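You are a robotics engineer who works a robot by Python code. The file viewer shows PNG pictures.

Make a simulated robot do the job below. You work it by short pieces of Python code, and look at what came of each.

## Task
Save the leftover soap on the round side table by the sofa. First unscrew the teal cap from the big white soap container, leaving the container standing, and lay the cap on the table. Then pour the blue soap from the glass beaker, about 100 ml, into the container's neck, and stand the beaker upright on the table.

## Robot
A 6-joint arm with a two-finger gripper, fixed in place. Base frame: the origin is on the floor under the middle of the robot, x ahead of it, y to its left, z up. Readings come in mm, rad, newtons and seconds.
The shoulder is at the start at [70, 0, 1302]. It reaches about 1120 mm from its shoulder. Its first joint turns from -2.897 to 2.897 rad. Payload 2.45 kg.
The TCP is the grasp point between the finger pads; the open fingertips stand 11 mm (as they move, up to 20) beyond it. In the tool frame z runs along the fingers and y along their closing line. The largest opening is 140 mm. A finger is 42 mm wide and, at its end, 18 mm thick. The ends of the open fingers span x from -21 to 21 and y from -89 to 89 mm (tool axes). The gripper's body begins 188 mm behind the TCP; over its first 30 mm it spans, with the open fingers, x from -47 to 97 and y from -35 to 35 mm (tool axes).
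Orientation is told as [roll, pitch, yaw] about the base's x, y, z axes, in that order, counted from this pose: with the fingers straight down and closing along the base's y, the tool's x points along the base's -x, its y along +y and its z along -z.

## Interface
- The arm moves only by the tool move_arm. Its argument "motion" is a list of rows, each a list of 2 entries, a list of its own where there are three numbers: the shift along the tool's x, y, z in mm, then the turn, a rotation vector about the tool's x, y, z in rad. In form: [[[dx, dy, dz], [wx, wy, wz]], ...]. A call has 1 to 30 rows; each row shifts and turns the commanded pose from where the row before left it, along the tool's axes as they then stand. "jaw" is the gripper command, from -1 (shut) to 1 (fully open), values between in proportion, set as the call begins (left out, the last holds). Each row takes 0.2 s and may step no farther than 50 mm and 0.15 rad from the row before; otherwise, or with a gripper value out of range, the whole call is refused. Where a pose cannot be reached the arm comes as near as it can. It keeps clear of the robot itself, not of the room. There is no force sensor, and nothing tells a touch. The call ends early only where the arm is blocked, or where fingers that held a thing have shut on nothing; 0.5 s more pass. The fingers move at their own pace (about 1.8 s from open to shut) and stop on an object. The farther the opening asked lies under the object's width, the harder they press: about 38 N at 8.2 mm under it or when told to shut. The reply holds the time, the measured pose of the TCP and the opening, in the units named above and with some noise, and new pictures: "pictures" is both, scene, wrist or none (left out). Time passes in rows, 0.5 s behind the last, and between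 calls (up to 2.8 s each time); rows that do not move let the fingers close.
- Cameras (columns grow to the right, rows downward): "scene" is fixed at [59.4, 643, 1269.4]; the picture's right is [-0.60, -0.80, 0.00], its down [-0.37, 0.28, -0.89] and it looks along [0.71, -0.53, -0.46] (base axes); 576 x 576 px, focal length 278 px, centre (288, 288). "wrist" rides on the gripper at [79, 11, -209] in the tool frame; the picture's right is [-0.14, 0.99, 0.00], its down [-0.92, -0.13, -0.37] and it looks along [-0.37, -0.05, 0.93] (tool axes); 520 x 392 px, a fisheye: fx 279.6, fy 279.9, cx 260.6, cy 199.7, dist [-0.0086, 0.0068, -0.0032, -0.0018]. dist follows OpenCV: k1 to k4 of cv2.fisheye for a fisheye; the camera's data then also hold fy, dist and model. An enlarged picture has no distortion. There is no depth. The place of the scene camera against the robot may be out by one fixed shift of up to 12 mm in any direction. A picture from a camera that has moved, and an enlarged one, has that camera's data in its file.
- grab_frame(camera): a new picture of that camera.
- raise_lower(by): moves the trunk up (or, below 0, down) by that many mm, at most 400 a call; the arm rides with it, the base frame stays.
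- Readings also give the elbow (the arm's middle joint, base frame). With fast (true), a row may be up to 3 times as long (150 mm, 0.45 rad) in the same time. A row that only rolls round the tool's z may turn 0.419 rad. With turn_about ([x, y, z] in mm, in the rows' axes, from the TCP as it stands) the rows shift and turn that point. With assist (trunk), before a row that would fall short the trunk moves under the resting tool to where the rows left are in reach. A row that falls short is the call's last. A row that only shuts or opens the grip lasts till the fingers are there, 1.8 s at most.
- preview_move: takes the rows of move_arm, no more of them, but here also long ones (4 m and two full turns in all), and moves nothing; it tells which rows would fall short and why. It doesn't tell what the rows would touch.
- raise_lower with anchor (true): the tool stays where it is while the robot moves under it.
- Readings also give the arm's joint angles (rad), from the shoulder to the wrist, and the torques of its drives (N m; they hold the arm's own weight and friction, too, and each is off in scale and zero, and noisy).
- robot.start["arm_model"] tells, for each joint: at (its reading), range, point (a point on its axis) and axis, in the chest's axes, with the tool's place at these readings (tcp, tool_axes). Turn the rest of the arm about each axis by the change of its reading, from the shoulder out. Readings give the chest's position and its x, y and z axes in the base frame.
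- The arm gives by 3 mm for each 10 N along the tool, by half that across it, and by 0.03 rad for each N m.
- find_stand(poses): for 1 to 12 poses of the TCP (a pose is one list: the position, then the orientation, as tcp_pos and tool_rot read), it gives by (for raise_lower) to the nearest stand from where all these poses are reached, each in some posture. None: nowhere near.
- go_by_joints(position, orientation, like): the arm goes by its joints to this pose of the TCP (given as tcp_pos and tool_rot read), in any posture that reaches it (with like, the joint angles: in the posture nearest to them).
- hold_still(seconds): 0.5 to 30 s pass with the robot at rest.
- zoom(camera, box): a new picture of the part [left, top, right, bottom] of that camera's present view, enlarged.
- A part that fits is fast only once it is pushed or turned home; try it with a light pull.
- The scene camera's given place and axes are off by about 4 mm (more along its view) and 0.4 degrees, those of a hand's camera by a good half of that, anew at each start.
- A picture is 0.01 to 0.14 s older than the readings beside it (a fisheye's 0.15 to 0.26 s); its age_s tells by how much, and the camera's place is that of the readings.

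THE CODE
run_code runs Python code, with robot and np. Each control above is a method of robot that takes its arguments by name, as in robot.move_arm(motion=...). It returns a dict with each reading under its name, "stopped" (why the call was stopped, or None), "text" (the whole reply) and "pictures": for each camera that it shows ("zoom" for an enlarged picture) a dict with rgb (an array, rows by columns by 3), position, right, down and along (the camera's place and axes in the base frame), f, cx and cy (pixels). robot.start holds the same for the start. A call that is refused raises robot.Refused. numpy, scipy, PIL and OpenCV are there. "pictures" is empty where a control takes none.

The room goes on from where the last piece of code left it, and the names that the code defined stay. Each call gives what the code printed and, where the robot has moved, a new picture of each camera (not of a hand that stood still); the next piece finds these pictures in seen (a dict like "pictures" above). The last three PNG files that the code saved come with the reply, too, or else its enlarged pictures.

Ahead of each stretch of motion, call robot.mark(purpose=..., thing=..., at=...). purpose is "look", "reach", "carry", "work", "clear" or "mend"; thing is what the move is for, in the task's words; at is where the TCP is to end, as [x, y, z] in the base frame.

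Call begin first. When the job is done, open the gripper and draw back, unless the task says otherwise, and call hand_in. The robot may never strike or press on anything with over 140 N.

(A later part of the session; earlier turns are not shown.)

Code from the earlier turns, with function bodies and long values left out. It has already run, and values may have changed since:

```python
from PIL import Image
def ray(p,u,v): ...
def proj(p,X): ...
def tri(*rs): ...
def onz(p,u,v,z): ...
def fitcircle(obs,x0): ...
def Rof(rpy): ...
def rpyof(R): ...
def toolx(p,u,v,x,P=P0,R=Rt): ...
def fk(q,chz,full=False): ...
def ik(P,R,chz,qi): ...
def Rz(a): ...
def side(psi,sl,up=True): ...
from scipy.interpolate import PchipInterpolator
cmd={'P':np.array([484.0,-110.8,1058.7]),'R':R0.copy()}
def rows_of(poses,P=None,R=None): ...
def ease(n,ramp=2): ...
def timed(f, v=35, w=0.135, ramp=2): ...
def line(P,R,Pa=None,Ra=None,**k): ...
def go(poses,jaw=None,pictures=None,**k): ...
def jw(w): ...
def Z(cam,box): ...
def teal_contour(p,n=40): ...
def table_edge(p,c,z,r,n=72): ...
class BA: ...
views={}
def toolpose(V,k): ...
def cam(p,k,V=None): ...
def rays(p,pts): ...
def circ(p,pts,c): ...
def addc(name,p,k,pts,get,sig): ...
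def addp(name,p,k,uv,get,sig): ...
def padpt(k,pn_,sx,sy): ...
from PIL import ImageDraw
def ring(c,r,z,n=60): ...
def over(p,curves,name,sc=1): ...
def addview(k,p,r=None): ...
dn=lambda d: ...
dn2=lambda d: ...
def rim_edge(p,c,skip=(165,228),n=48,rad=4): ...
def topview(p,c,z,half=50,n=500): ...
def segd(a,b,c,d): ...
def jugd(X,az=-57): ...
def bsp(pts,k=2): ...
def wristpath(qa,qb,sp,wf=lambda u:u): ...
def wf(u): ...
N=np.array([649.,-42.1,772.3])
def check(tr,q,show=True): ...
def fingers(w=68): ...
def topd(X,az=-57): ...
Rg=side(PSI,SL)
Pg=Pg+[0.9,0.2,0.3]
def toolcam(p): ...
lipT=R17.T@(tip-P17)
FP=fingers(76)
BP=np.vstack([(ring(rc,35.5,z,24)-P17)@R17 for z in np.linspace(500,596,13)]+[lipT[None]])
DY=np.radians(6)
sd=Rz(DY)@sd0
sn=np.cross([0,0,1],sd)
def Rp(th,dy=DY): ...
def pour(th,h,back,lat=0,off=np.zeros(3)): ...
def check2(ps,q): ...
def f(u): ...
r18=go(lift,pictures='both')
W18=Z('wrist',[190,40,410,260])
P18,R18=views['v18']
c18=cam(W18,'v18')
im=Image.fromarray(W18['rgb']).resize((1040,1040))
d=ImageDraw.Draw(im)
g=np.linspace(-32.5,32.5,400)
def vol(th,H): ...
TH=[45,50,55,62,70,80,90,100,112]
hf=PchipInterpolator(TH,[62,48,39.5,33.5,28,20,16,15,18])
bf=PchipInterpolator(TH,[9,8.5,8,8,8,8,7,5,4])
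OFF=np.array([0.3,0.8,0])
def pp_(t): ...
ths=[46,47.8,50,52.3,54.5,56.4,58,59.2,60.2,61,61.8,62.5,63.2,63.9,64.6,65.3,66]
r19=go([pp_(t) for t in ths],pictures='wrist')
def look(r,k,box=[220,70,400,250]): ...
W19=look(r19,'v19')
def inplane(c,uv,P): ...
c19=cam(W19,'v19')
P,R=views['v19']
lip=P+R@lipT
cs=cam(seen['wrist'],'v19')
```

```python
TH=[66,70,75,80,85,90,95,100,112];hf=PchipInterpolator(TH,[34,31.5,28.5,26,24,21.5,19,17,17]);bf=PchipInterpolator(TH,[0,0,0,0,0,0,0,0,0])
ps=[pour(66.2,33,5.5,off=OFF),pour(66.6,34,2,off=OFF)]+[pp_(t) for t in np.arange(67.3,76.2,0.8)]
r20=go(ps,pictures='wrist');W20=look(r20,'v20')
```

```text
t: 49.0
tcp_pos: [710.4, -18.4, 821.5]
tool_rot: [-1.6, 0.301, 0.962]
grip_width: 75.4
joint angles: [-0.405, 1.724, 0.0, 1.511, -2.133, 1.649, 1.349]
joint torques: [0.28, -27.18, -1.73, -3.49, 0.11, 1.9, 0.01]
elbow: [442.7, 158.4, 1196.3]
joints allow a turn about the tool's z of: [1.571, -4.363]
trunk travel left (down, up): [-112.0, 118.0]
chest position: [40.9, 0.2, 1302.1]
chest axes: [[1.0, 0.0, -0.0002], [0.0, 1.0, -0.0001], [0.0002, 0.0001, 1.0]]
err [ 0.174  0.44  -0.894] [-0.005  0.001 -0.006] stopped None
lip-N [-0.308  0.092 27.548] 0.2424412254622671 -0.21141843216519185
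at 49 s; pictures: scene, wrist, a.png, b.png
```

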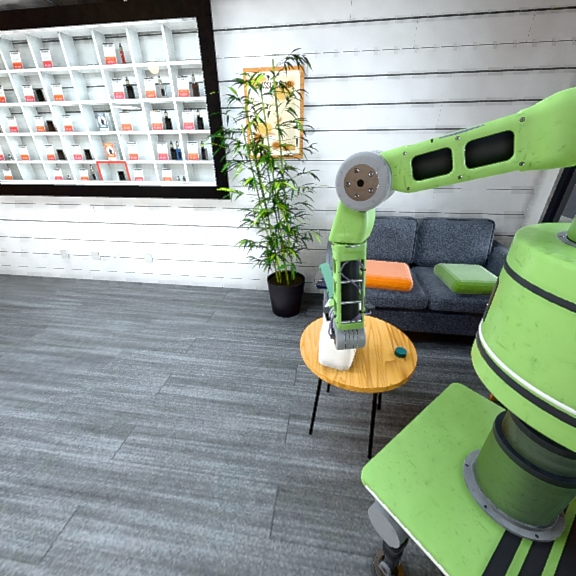

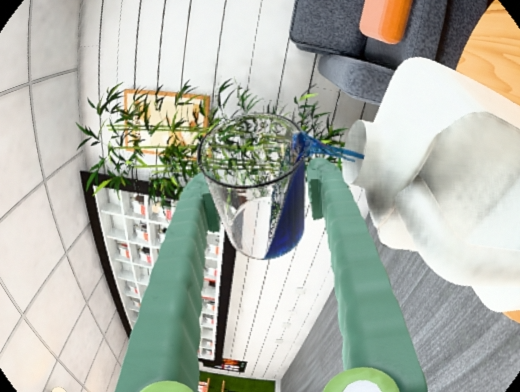

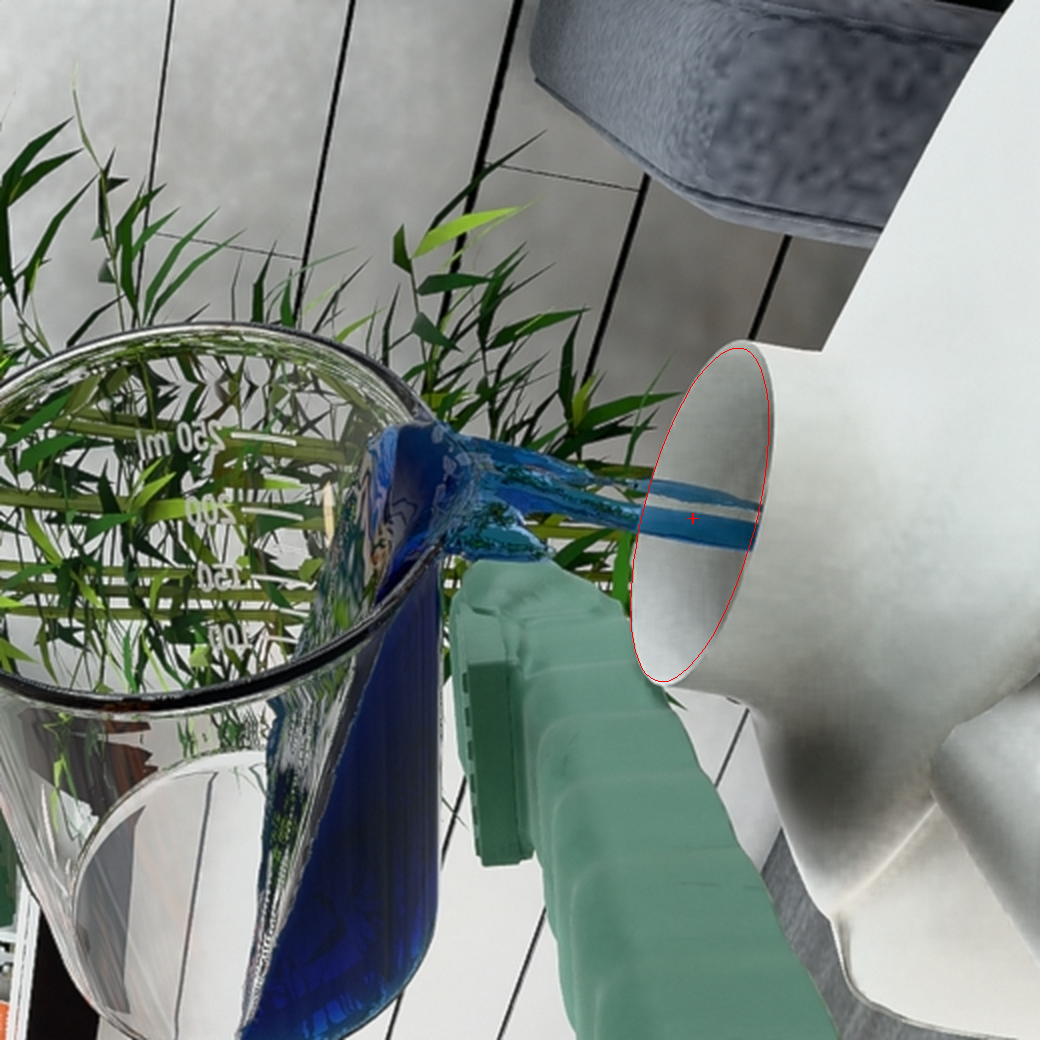

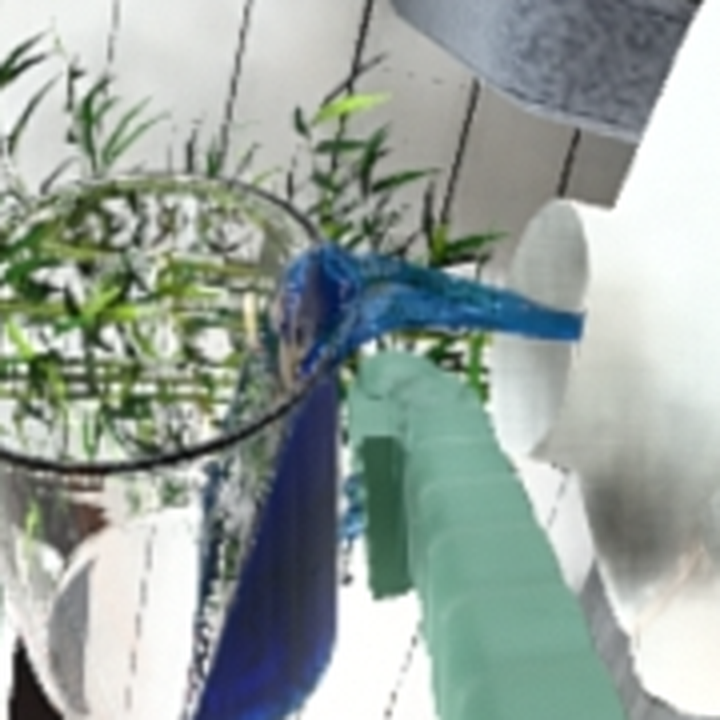

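```python
ths=list(np.arange(77,90.1,0.9))+[90.8,92.2,94,96,98,100,102,104,106,108,109.5,110.5]
ps=[pp_(t) for t in ths];print(len(ps),min(topd(P+FP@R.T) for P,R in ps))
r21=go(ps,pictures='wrist');W21=look(r21,'v21',[190,80,390,280])
```

```text
27 5.270271391882147
t: 58.1
tcp_pos: [688.4, -27.7, 844.6]
tool_rot: [-1.896, -0.224, 0.951]
grip_width: 75.4
joint angles: [-0.408, 1.901, 0.0, 1.244, -2.039, 1.89, 1.81]
joint torques: [-0.23, -25.62, -1.75, -4.02, -0.05, 1.63, 0.08]
elbow: [419.7, 151.7, 1131.4]
joints allow a turn about the tool's z of: [1.047, -4.712]
trunk travel left (down, up): [-112.0, 118.0]
chest position: [40.7, 0.2, 1302.2]
chest axes: [[1.0, 0.0, 0.0], [0.0, 1.0, 0.0], [0.0, 0.0, 1.0]]
err [-0.116  1.033  0.411] [ 0.003  0.004 -0.005] stopped None
lip-N [ 0.144  1.39  17.429] -0.7070471050310038 -1.2053282019209226
at 58 s; pictures: scene, wrist, a.png, b.png
```

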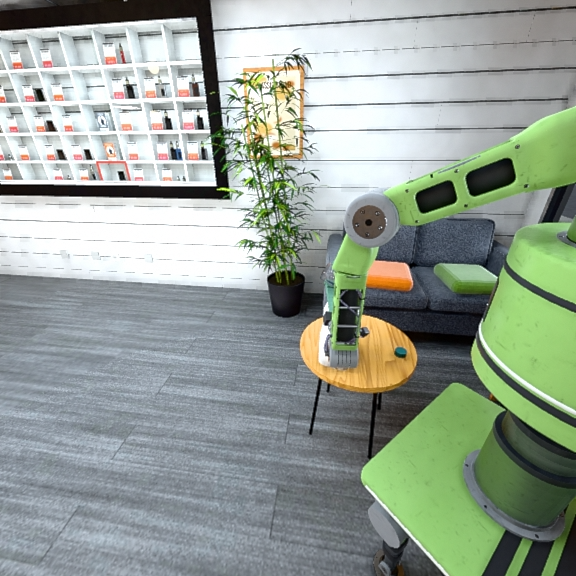

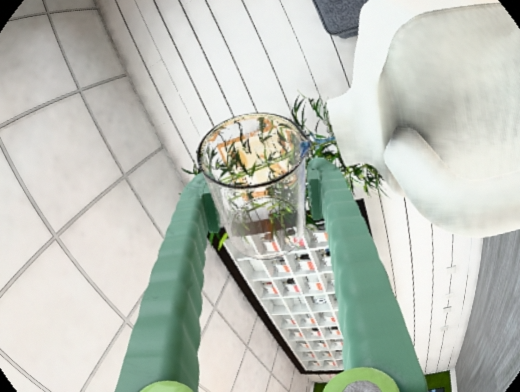

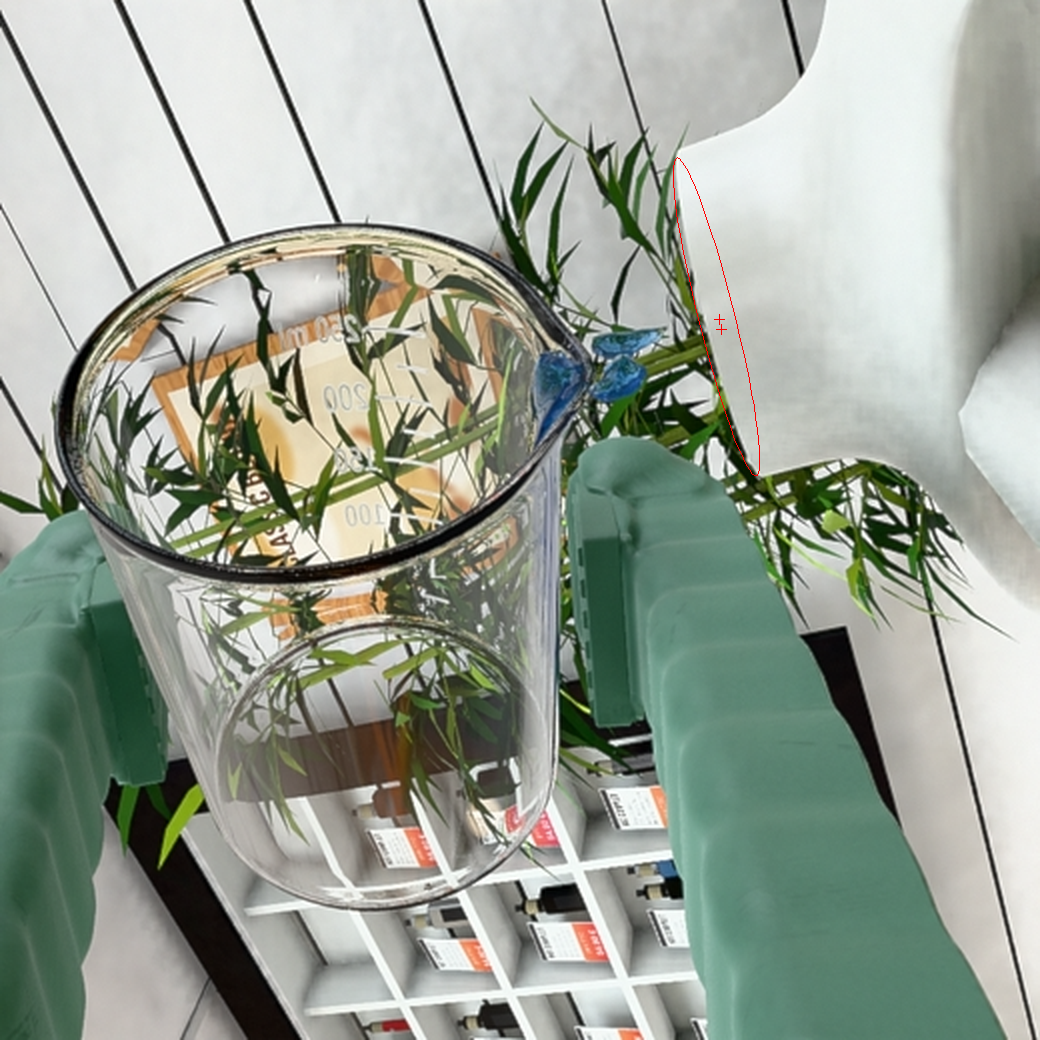

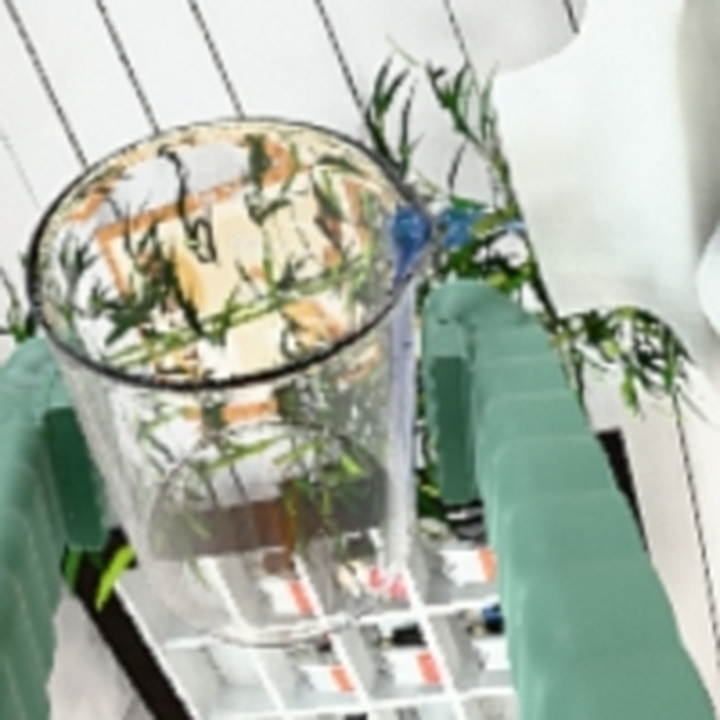

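```python
r22=robot.hold_still(seconds=4);W22=look(r22,'v22',[240,95,370,225])
```

```text
lip-N [ 0.1    1.346 17.317] -0.6488780296929691 -1.1837269155724441
at 65 s; pictures: scene, wrist, a.png
```

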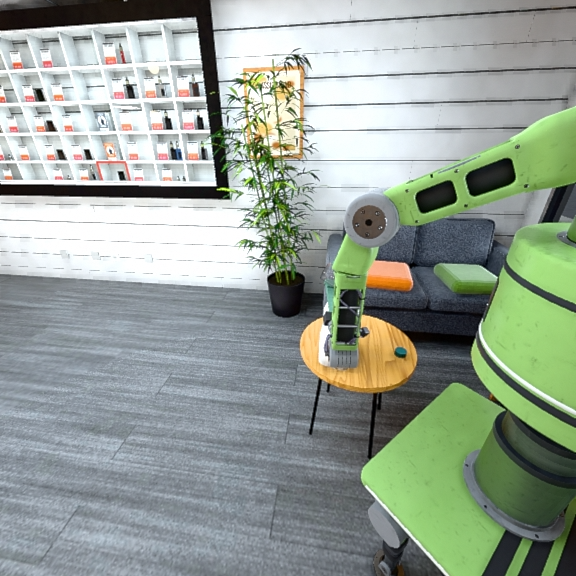

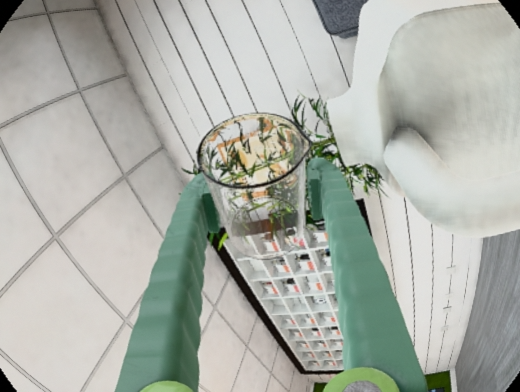

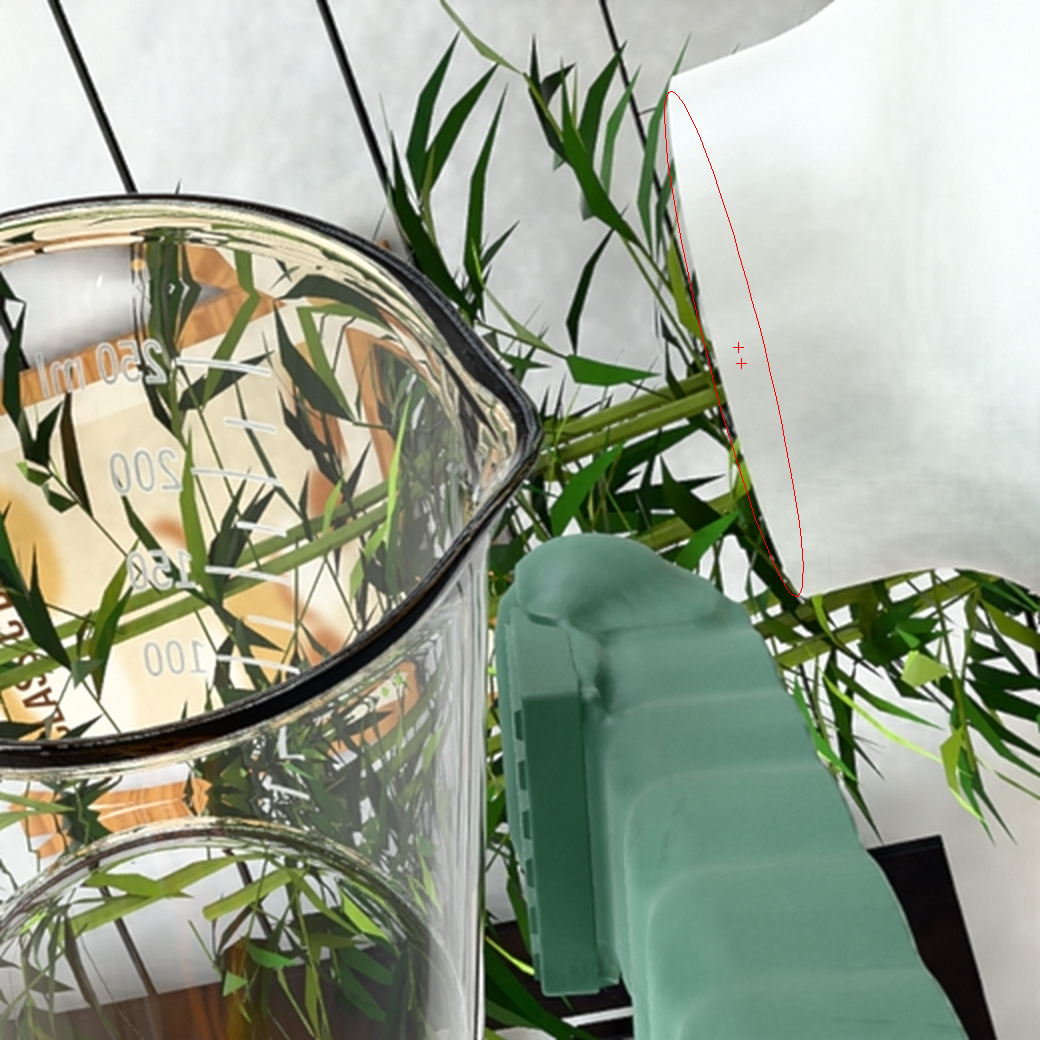

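```python
Pa=cmd['P'].copy();Pe=Pg+[-2,-1,0.3]
sp_=bsp([Pa,Pa+[8,-12,22],[685,-120,872],[628,-238,850],Pe+[2,-3,210],Pe+[0,0,70],Pe+[0,0,8]])
def f(u):
    w=1-np.clip(u/.62,0,1);w=w**1.25;return sp_(u),Rp(110.5*w,DY*w)
back=timed(f,v=34,w=.135,ramp=2)+[(Pe+[0,0,3],Rg),(Pe,Rg)];print(len(back))
check2(back,np.array(r21['joint angles']))
mf=min(topd(P+FP@R.T) for P,R in back[1:]);mb=min(topd(P+BP@R.T) for P,R in back)
pv=robot.preview_move(motion=rows_of(back));print(pv['text'],mf,mb)
if mf>10 and mb>15 and 'every row' in pv['text']:
    robot.mark(purpose='carry',thing='glass beaker',at=Pe.tolist())
    r23=go(back,pictures='both');W23=Z('wrist',[170,80,350,270])
```

```text
26
[689. -30. 847.] 108 [-0.4   1.88  0.    1.29 -2.05  1.88  1.79] 0.0 axis 73 cam 64 fing 11 beak 21
[691. -34. 851.] 103 [-0.39  1.83  0.    1.37 -2.07  1.86  1.74] 0.0 axis 79 cam 71 fing 16 beak 30
[692. -40. 857.] 95 [-0.38  1.77  0.    1.48 -2.1   1.82  1.66] 0.0 axis 88 cam 89 fing 26 beak 43
[693. -49. 862.] 88 [-0.36  1.71  0.    1.58 -2.13  1.78  1.57] 0.0 axis 99 cam 111 fing 34 beak 55
[693. -59. 866.] 80 [-0.34  1.64  0.    1.67 -2.16  1.73  1.48] 0.0 axis 111 cam 134 fing 37 beak 61
[692. -72. 868.] 73 [-0.31  1.59  0.    1.75 -2.19  1.68  1.38] 0.0 axis 123 cam 158 fing 41 beak 63
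[690. -86. 869.] 65 [-0.28  1.53  0.    1.81 -2.22  1.62  1.27] 0.0 axis 134 cam 180 fing 46 beak 63
[ 686. -103.  870.] 57 [-0.24  1.48  0.    1.87 -2.25  1.56  1.16] 0.0 axis 146 cam 202 fing 55 beak 61
[ 681. -121.  869.] 50 [-0.21  1.43  0.    1.92 -2.27  1.49  1.04] 0.0 axis 157 cam 223 fing 58 beak 64
[ 673. -142.  867.] 42 [-0.17  1.39  0.    1.96 -2.28  1.43  0.92] 0.0 axis 166 cam 241 fing 73 beak 63
[ 663. -165.  863.] 35 [-0.12  1.35  0.    1.99 -2.29  1.37  0.79] 0.0 axis 175 cam 257 fing 88 beak 69
[ 651. -190.  858.] 27 [-0.07  1.32  0.    2.01 -2.3   1.31  0.66] 0.0 axis 182 cam 269 fing 104 beak 79
[ 640. -213.  849.] 19 [-0.03  1.31  0.    2.   -2.28  1.25  0.51] 0.0 axis 185 cam 274 fing 106 beak 85
[ 629. -233.  835.] 12 [ 0.01  1.32  0.    1.98 -2.25  1.19  0.36] 0.0 axis 180 cam 269 fing 109 beak 80
[ 620. -250.  812.] 4 [ 0.03  1.35  0.    1.92 -2.19  1.13  0.2 ] 0.0 axis 165 cam 253 fing 92 beak 74
[ 613. -260.  781.] 0 [ 0.04  1.41  0.    1.85 -2.16  1.11  0.11] 0.0 axis 142 cam 226 fing 70 beak 74
[ 609. -266.  748.] 0 [ 0.05  1.49  0.    1.78 -2.18  1.12  0.12] 0.0 axis 120 cam 199 fing 54 beak 80
[ 606. -268.  715.] 0 [ 0.06  1.57  0.    1.7  -2.19  1.12  0.13] 0.0 axis 101 cam 173 fing 46 beak 83
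[ 605. -269.  681.] 0 [ 0.06  1.65  0.    1.61 -2.19  1.12  0.12] 0.0 axis 89 cam 147 fing 47 beak 84
[ 605. -268.  648.] 0 [ 0.06  1.74  0.    1.51 -2.18  1.11  0.1 ] 0.0 axis 84 cam 124 fing 47 beak 84
[ 604. -268.  614.] 0 [ 0.06  1.82  0.    1.4  -2.17  1.09  0.08] 0.0 axis 79 cam 107 fing 47 beak 83
[ 604. -267.  581.] 0 [ 0.06  1.91  0.    1.28 -2.15  1.07  0.04] 0.0 axis 78 cam 99 fing 47 beak 83
[ 604. -267.  559.] 0 [ 0.06  1.97  0.    1.19 -2.14  1.05  0.01] 0.0 axis 78 cam 98 fing 47 beak 83
[ 604. -267.  548.] 0 [ 0.06  2.    0.    1.14 -2.13  1.05 -0.  ] 0.0 axis 78 cam 98 fing 47 beak 83
[ 604. -267.  543.] 0 [ 0.06  2.02  0.    1.11 -2.12  1.04 -0.01] 0.0 axis 78 cam 98 fing 47 beak 83
[ 604. -267.  540.] 0 [ 0.06  2.03  0.    1.1  -2.12  1.04 -0.02] 0.0 axis 78 cam 98 fing 47 beak 83
every row is in reach 15.992098529617037 21.305420990473863
t: 70.9
tcp_pos: [601.9, -265.9, 537.8]
tool_rot: [-0.003, 1.047, 2.058]
grip_width: 75.4
joint angles: [0.054, 2.028, 0.0, 1.094, -2.107, 1.037, -0.017]
joint torques: [0.46, -24.69, -1.67, -4.19, -0.08, 1.42, 0.07]
elbow: [425.9, -18.8, 1083.0]
joints allow a turn about the tool's z of: [2.967, -2.967]
trunk travel left (down, up): [-112.0, 118.0]
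chest position: [40.8, -0.0, 1302.1]
chest axes: [[1.0, 0.0, -0.0001], [0.0, 1.0, 0.0], [0.0001, 0.0, 1.0]]
err [-2.179  1.466 -1.8  ] [ 0.001 -0.001 -0.008] stopped None
at 71 s; pictures: scene, wrist, 107_zoom.png
```

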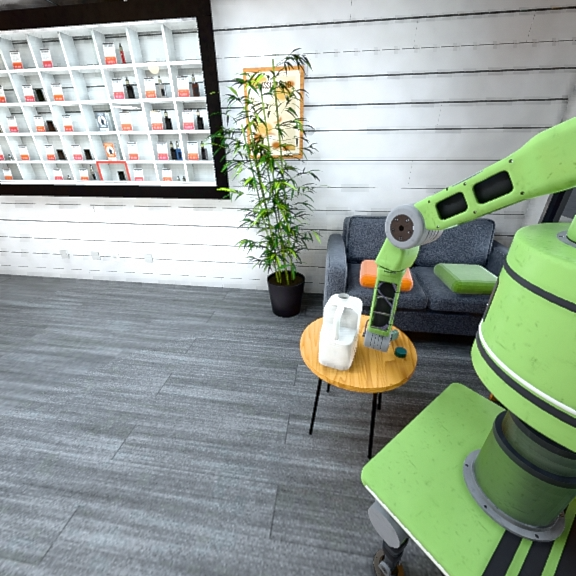

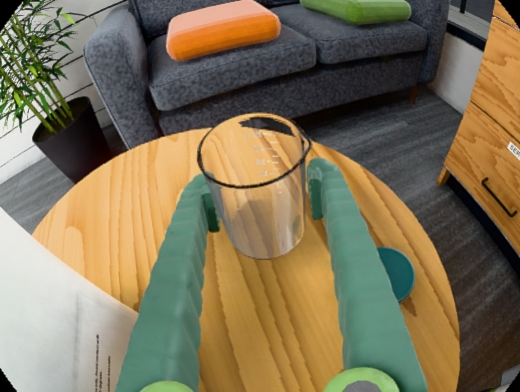

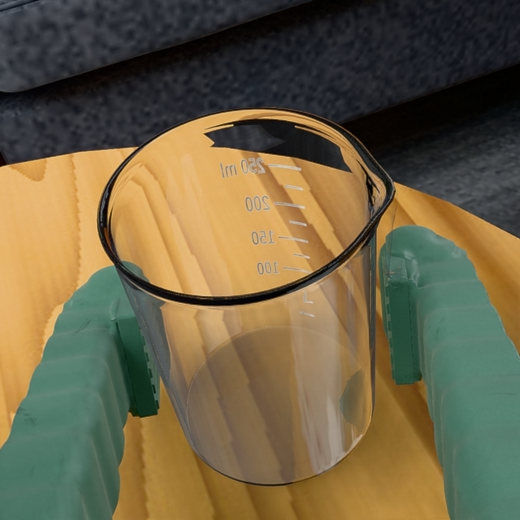

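```python
Pend=np.array([525,-195,740.])
robot.mark(purpose='clear',thing='glass beaker',at=Pend.tolist())
r24=go([(Pe,Rg)],jaw=jw(104))
sp_=bsp([Pe,Pe-55*Rg[:,2]+[0,0,8],Pe-95*Rg[:,2]+[-6,-3,60],Pend])
out=timed(lambda u:(sp_(u),Rg),v=32,ramp=2);print(check(out,np.array(r24['joint angles']),False))
r25=go(out,pictures='both')
Sf=Z('scene',[295,275,425,405]);Wf=Z('wrist',[30,110,400,392]);Sf2=Z('scene',[318,275,368,325])
```

```text
t: 72.4
tcp_pos: [601.8, -265.9, 538.0]
tool_rot: [-0.001, 1.047, 2.061]
grip_width: 104.1
joint angles: [0.056, 2.026, 0.0, 1.096, -2.108, 1.037, -0.016]
joint torques: [0.1, -23.59, -1.61, -4.39, -0.13, 1.26, 0.04]
elbow: [424.3, -20.2, 1080.1]
joints allow a turn about the tool's z of: [2.967, -2.967]
trunk travel left (down, up): [-112.0, 118.0]
chest position: [40.7, 0.1, 1302.2]
chest axes: [[1.0, 0.0, 0.0], [0.0, 1.0, 0.0], [0.0, 0.0, 1.0]]
err [-2.279  1.466 -1.6  ] [ 0.    -0.    -0.006] stopped None
[ 78.075  96.345  31.89    0.528 519.886]
t: 75.0
tcp_pos: [524.0, -193.7, 739.9]
tool_rot: [-0.006, 1.043, 2.058]
grip_width: 104.1
joint angles: [-0.154, 1.536, 0.0, 1.946, -2.065, 1.182, 0.349]
joint torques: [-0.27, -22.81, -1.63, -0.23, 0.32, 1.18, 0.05]
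elbow: [482.7, 63.8, 1276.5]
joints allow a turn about the tool's z of: [2.618, -3.316]
trunk travel left (down, up): [-112.0, 118.0]
chest position: [40.8, 0.1, 1302.1]
chest axes: [[1.0, 0.0, -0.0001], [0.0, 1.0, 0.0], [0.0001, 0.0, 1.0]]
err [-1.   1.3 -0.1] [ 0.005 -0.001 -0.005] stopped None
at 76 s; pictures: scene, wrist, 111_zoom.png, 112_zoom.png, 113_zoom.png
```

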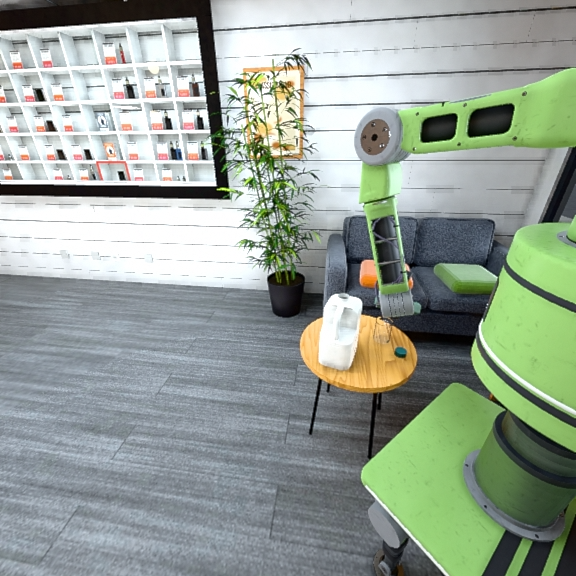

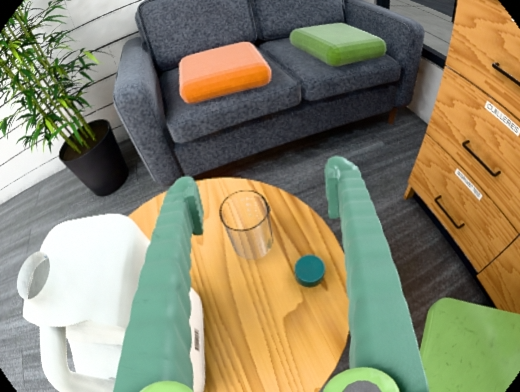

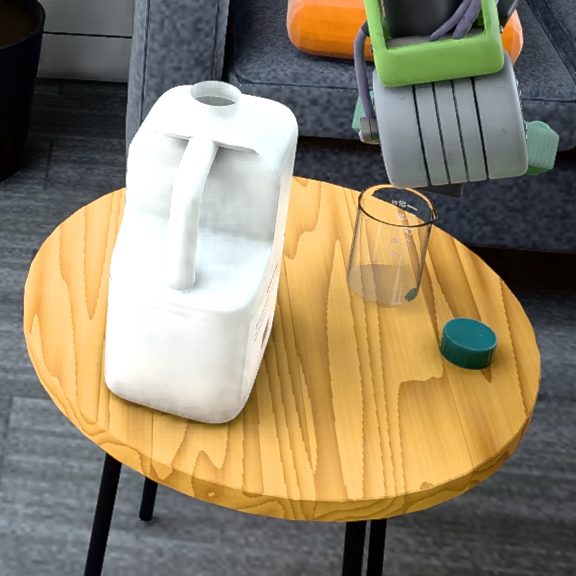

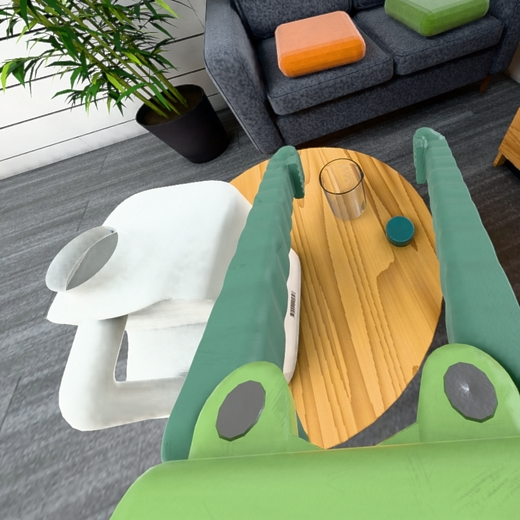

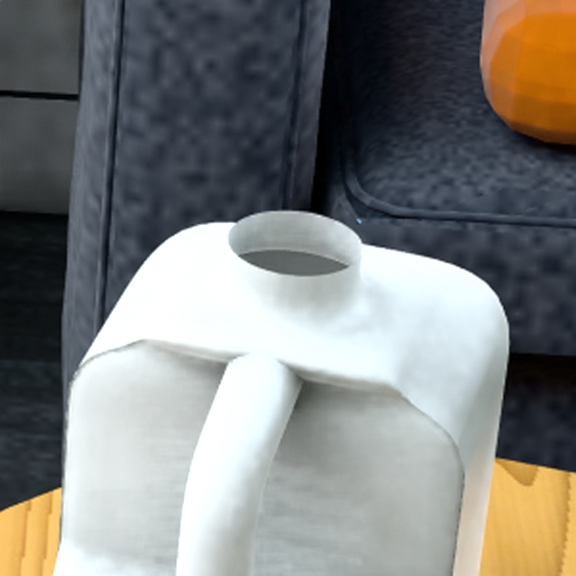

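```python
a=Z('scene',[358,305,408,355]);b=Z('wrist',[205,180,295,270]);c=Z('wrist',[5,205,145,345]);d=Z('scene',[260,300,440,480])
Image.fromarray(np.hstack([a['rgb'],d['rgb']])).save('a.png');Image.fromarray(np.hstack([b['rgb'],c['rgb']])).save('b.png')
```

```text
at 76 s; pictures: a.png, b.png
```

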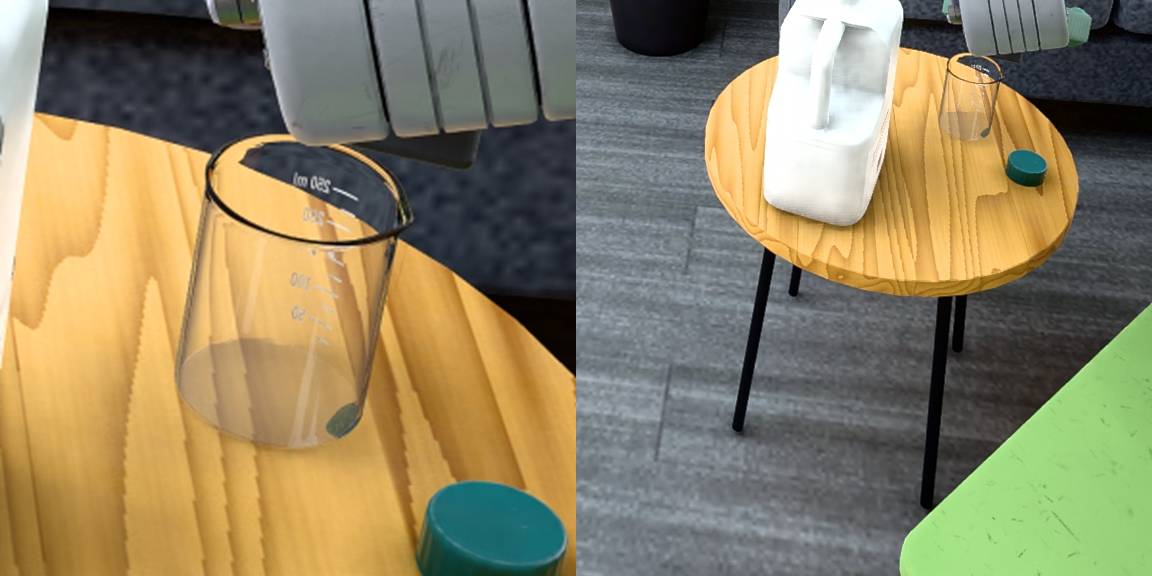

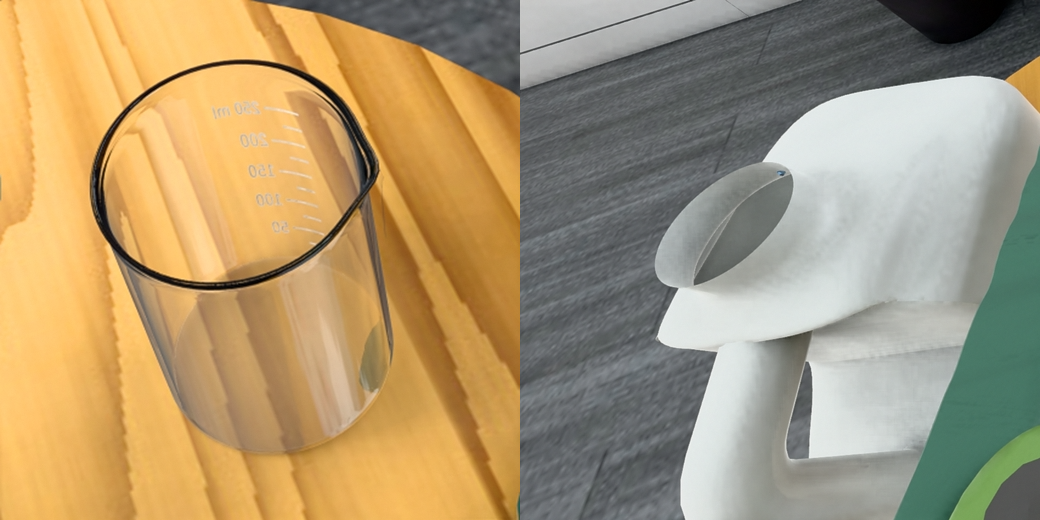

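Request:
hand_in()

```text
Handed in.
```

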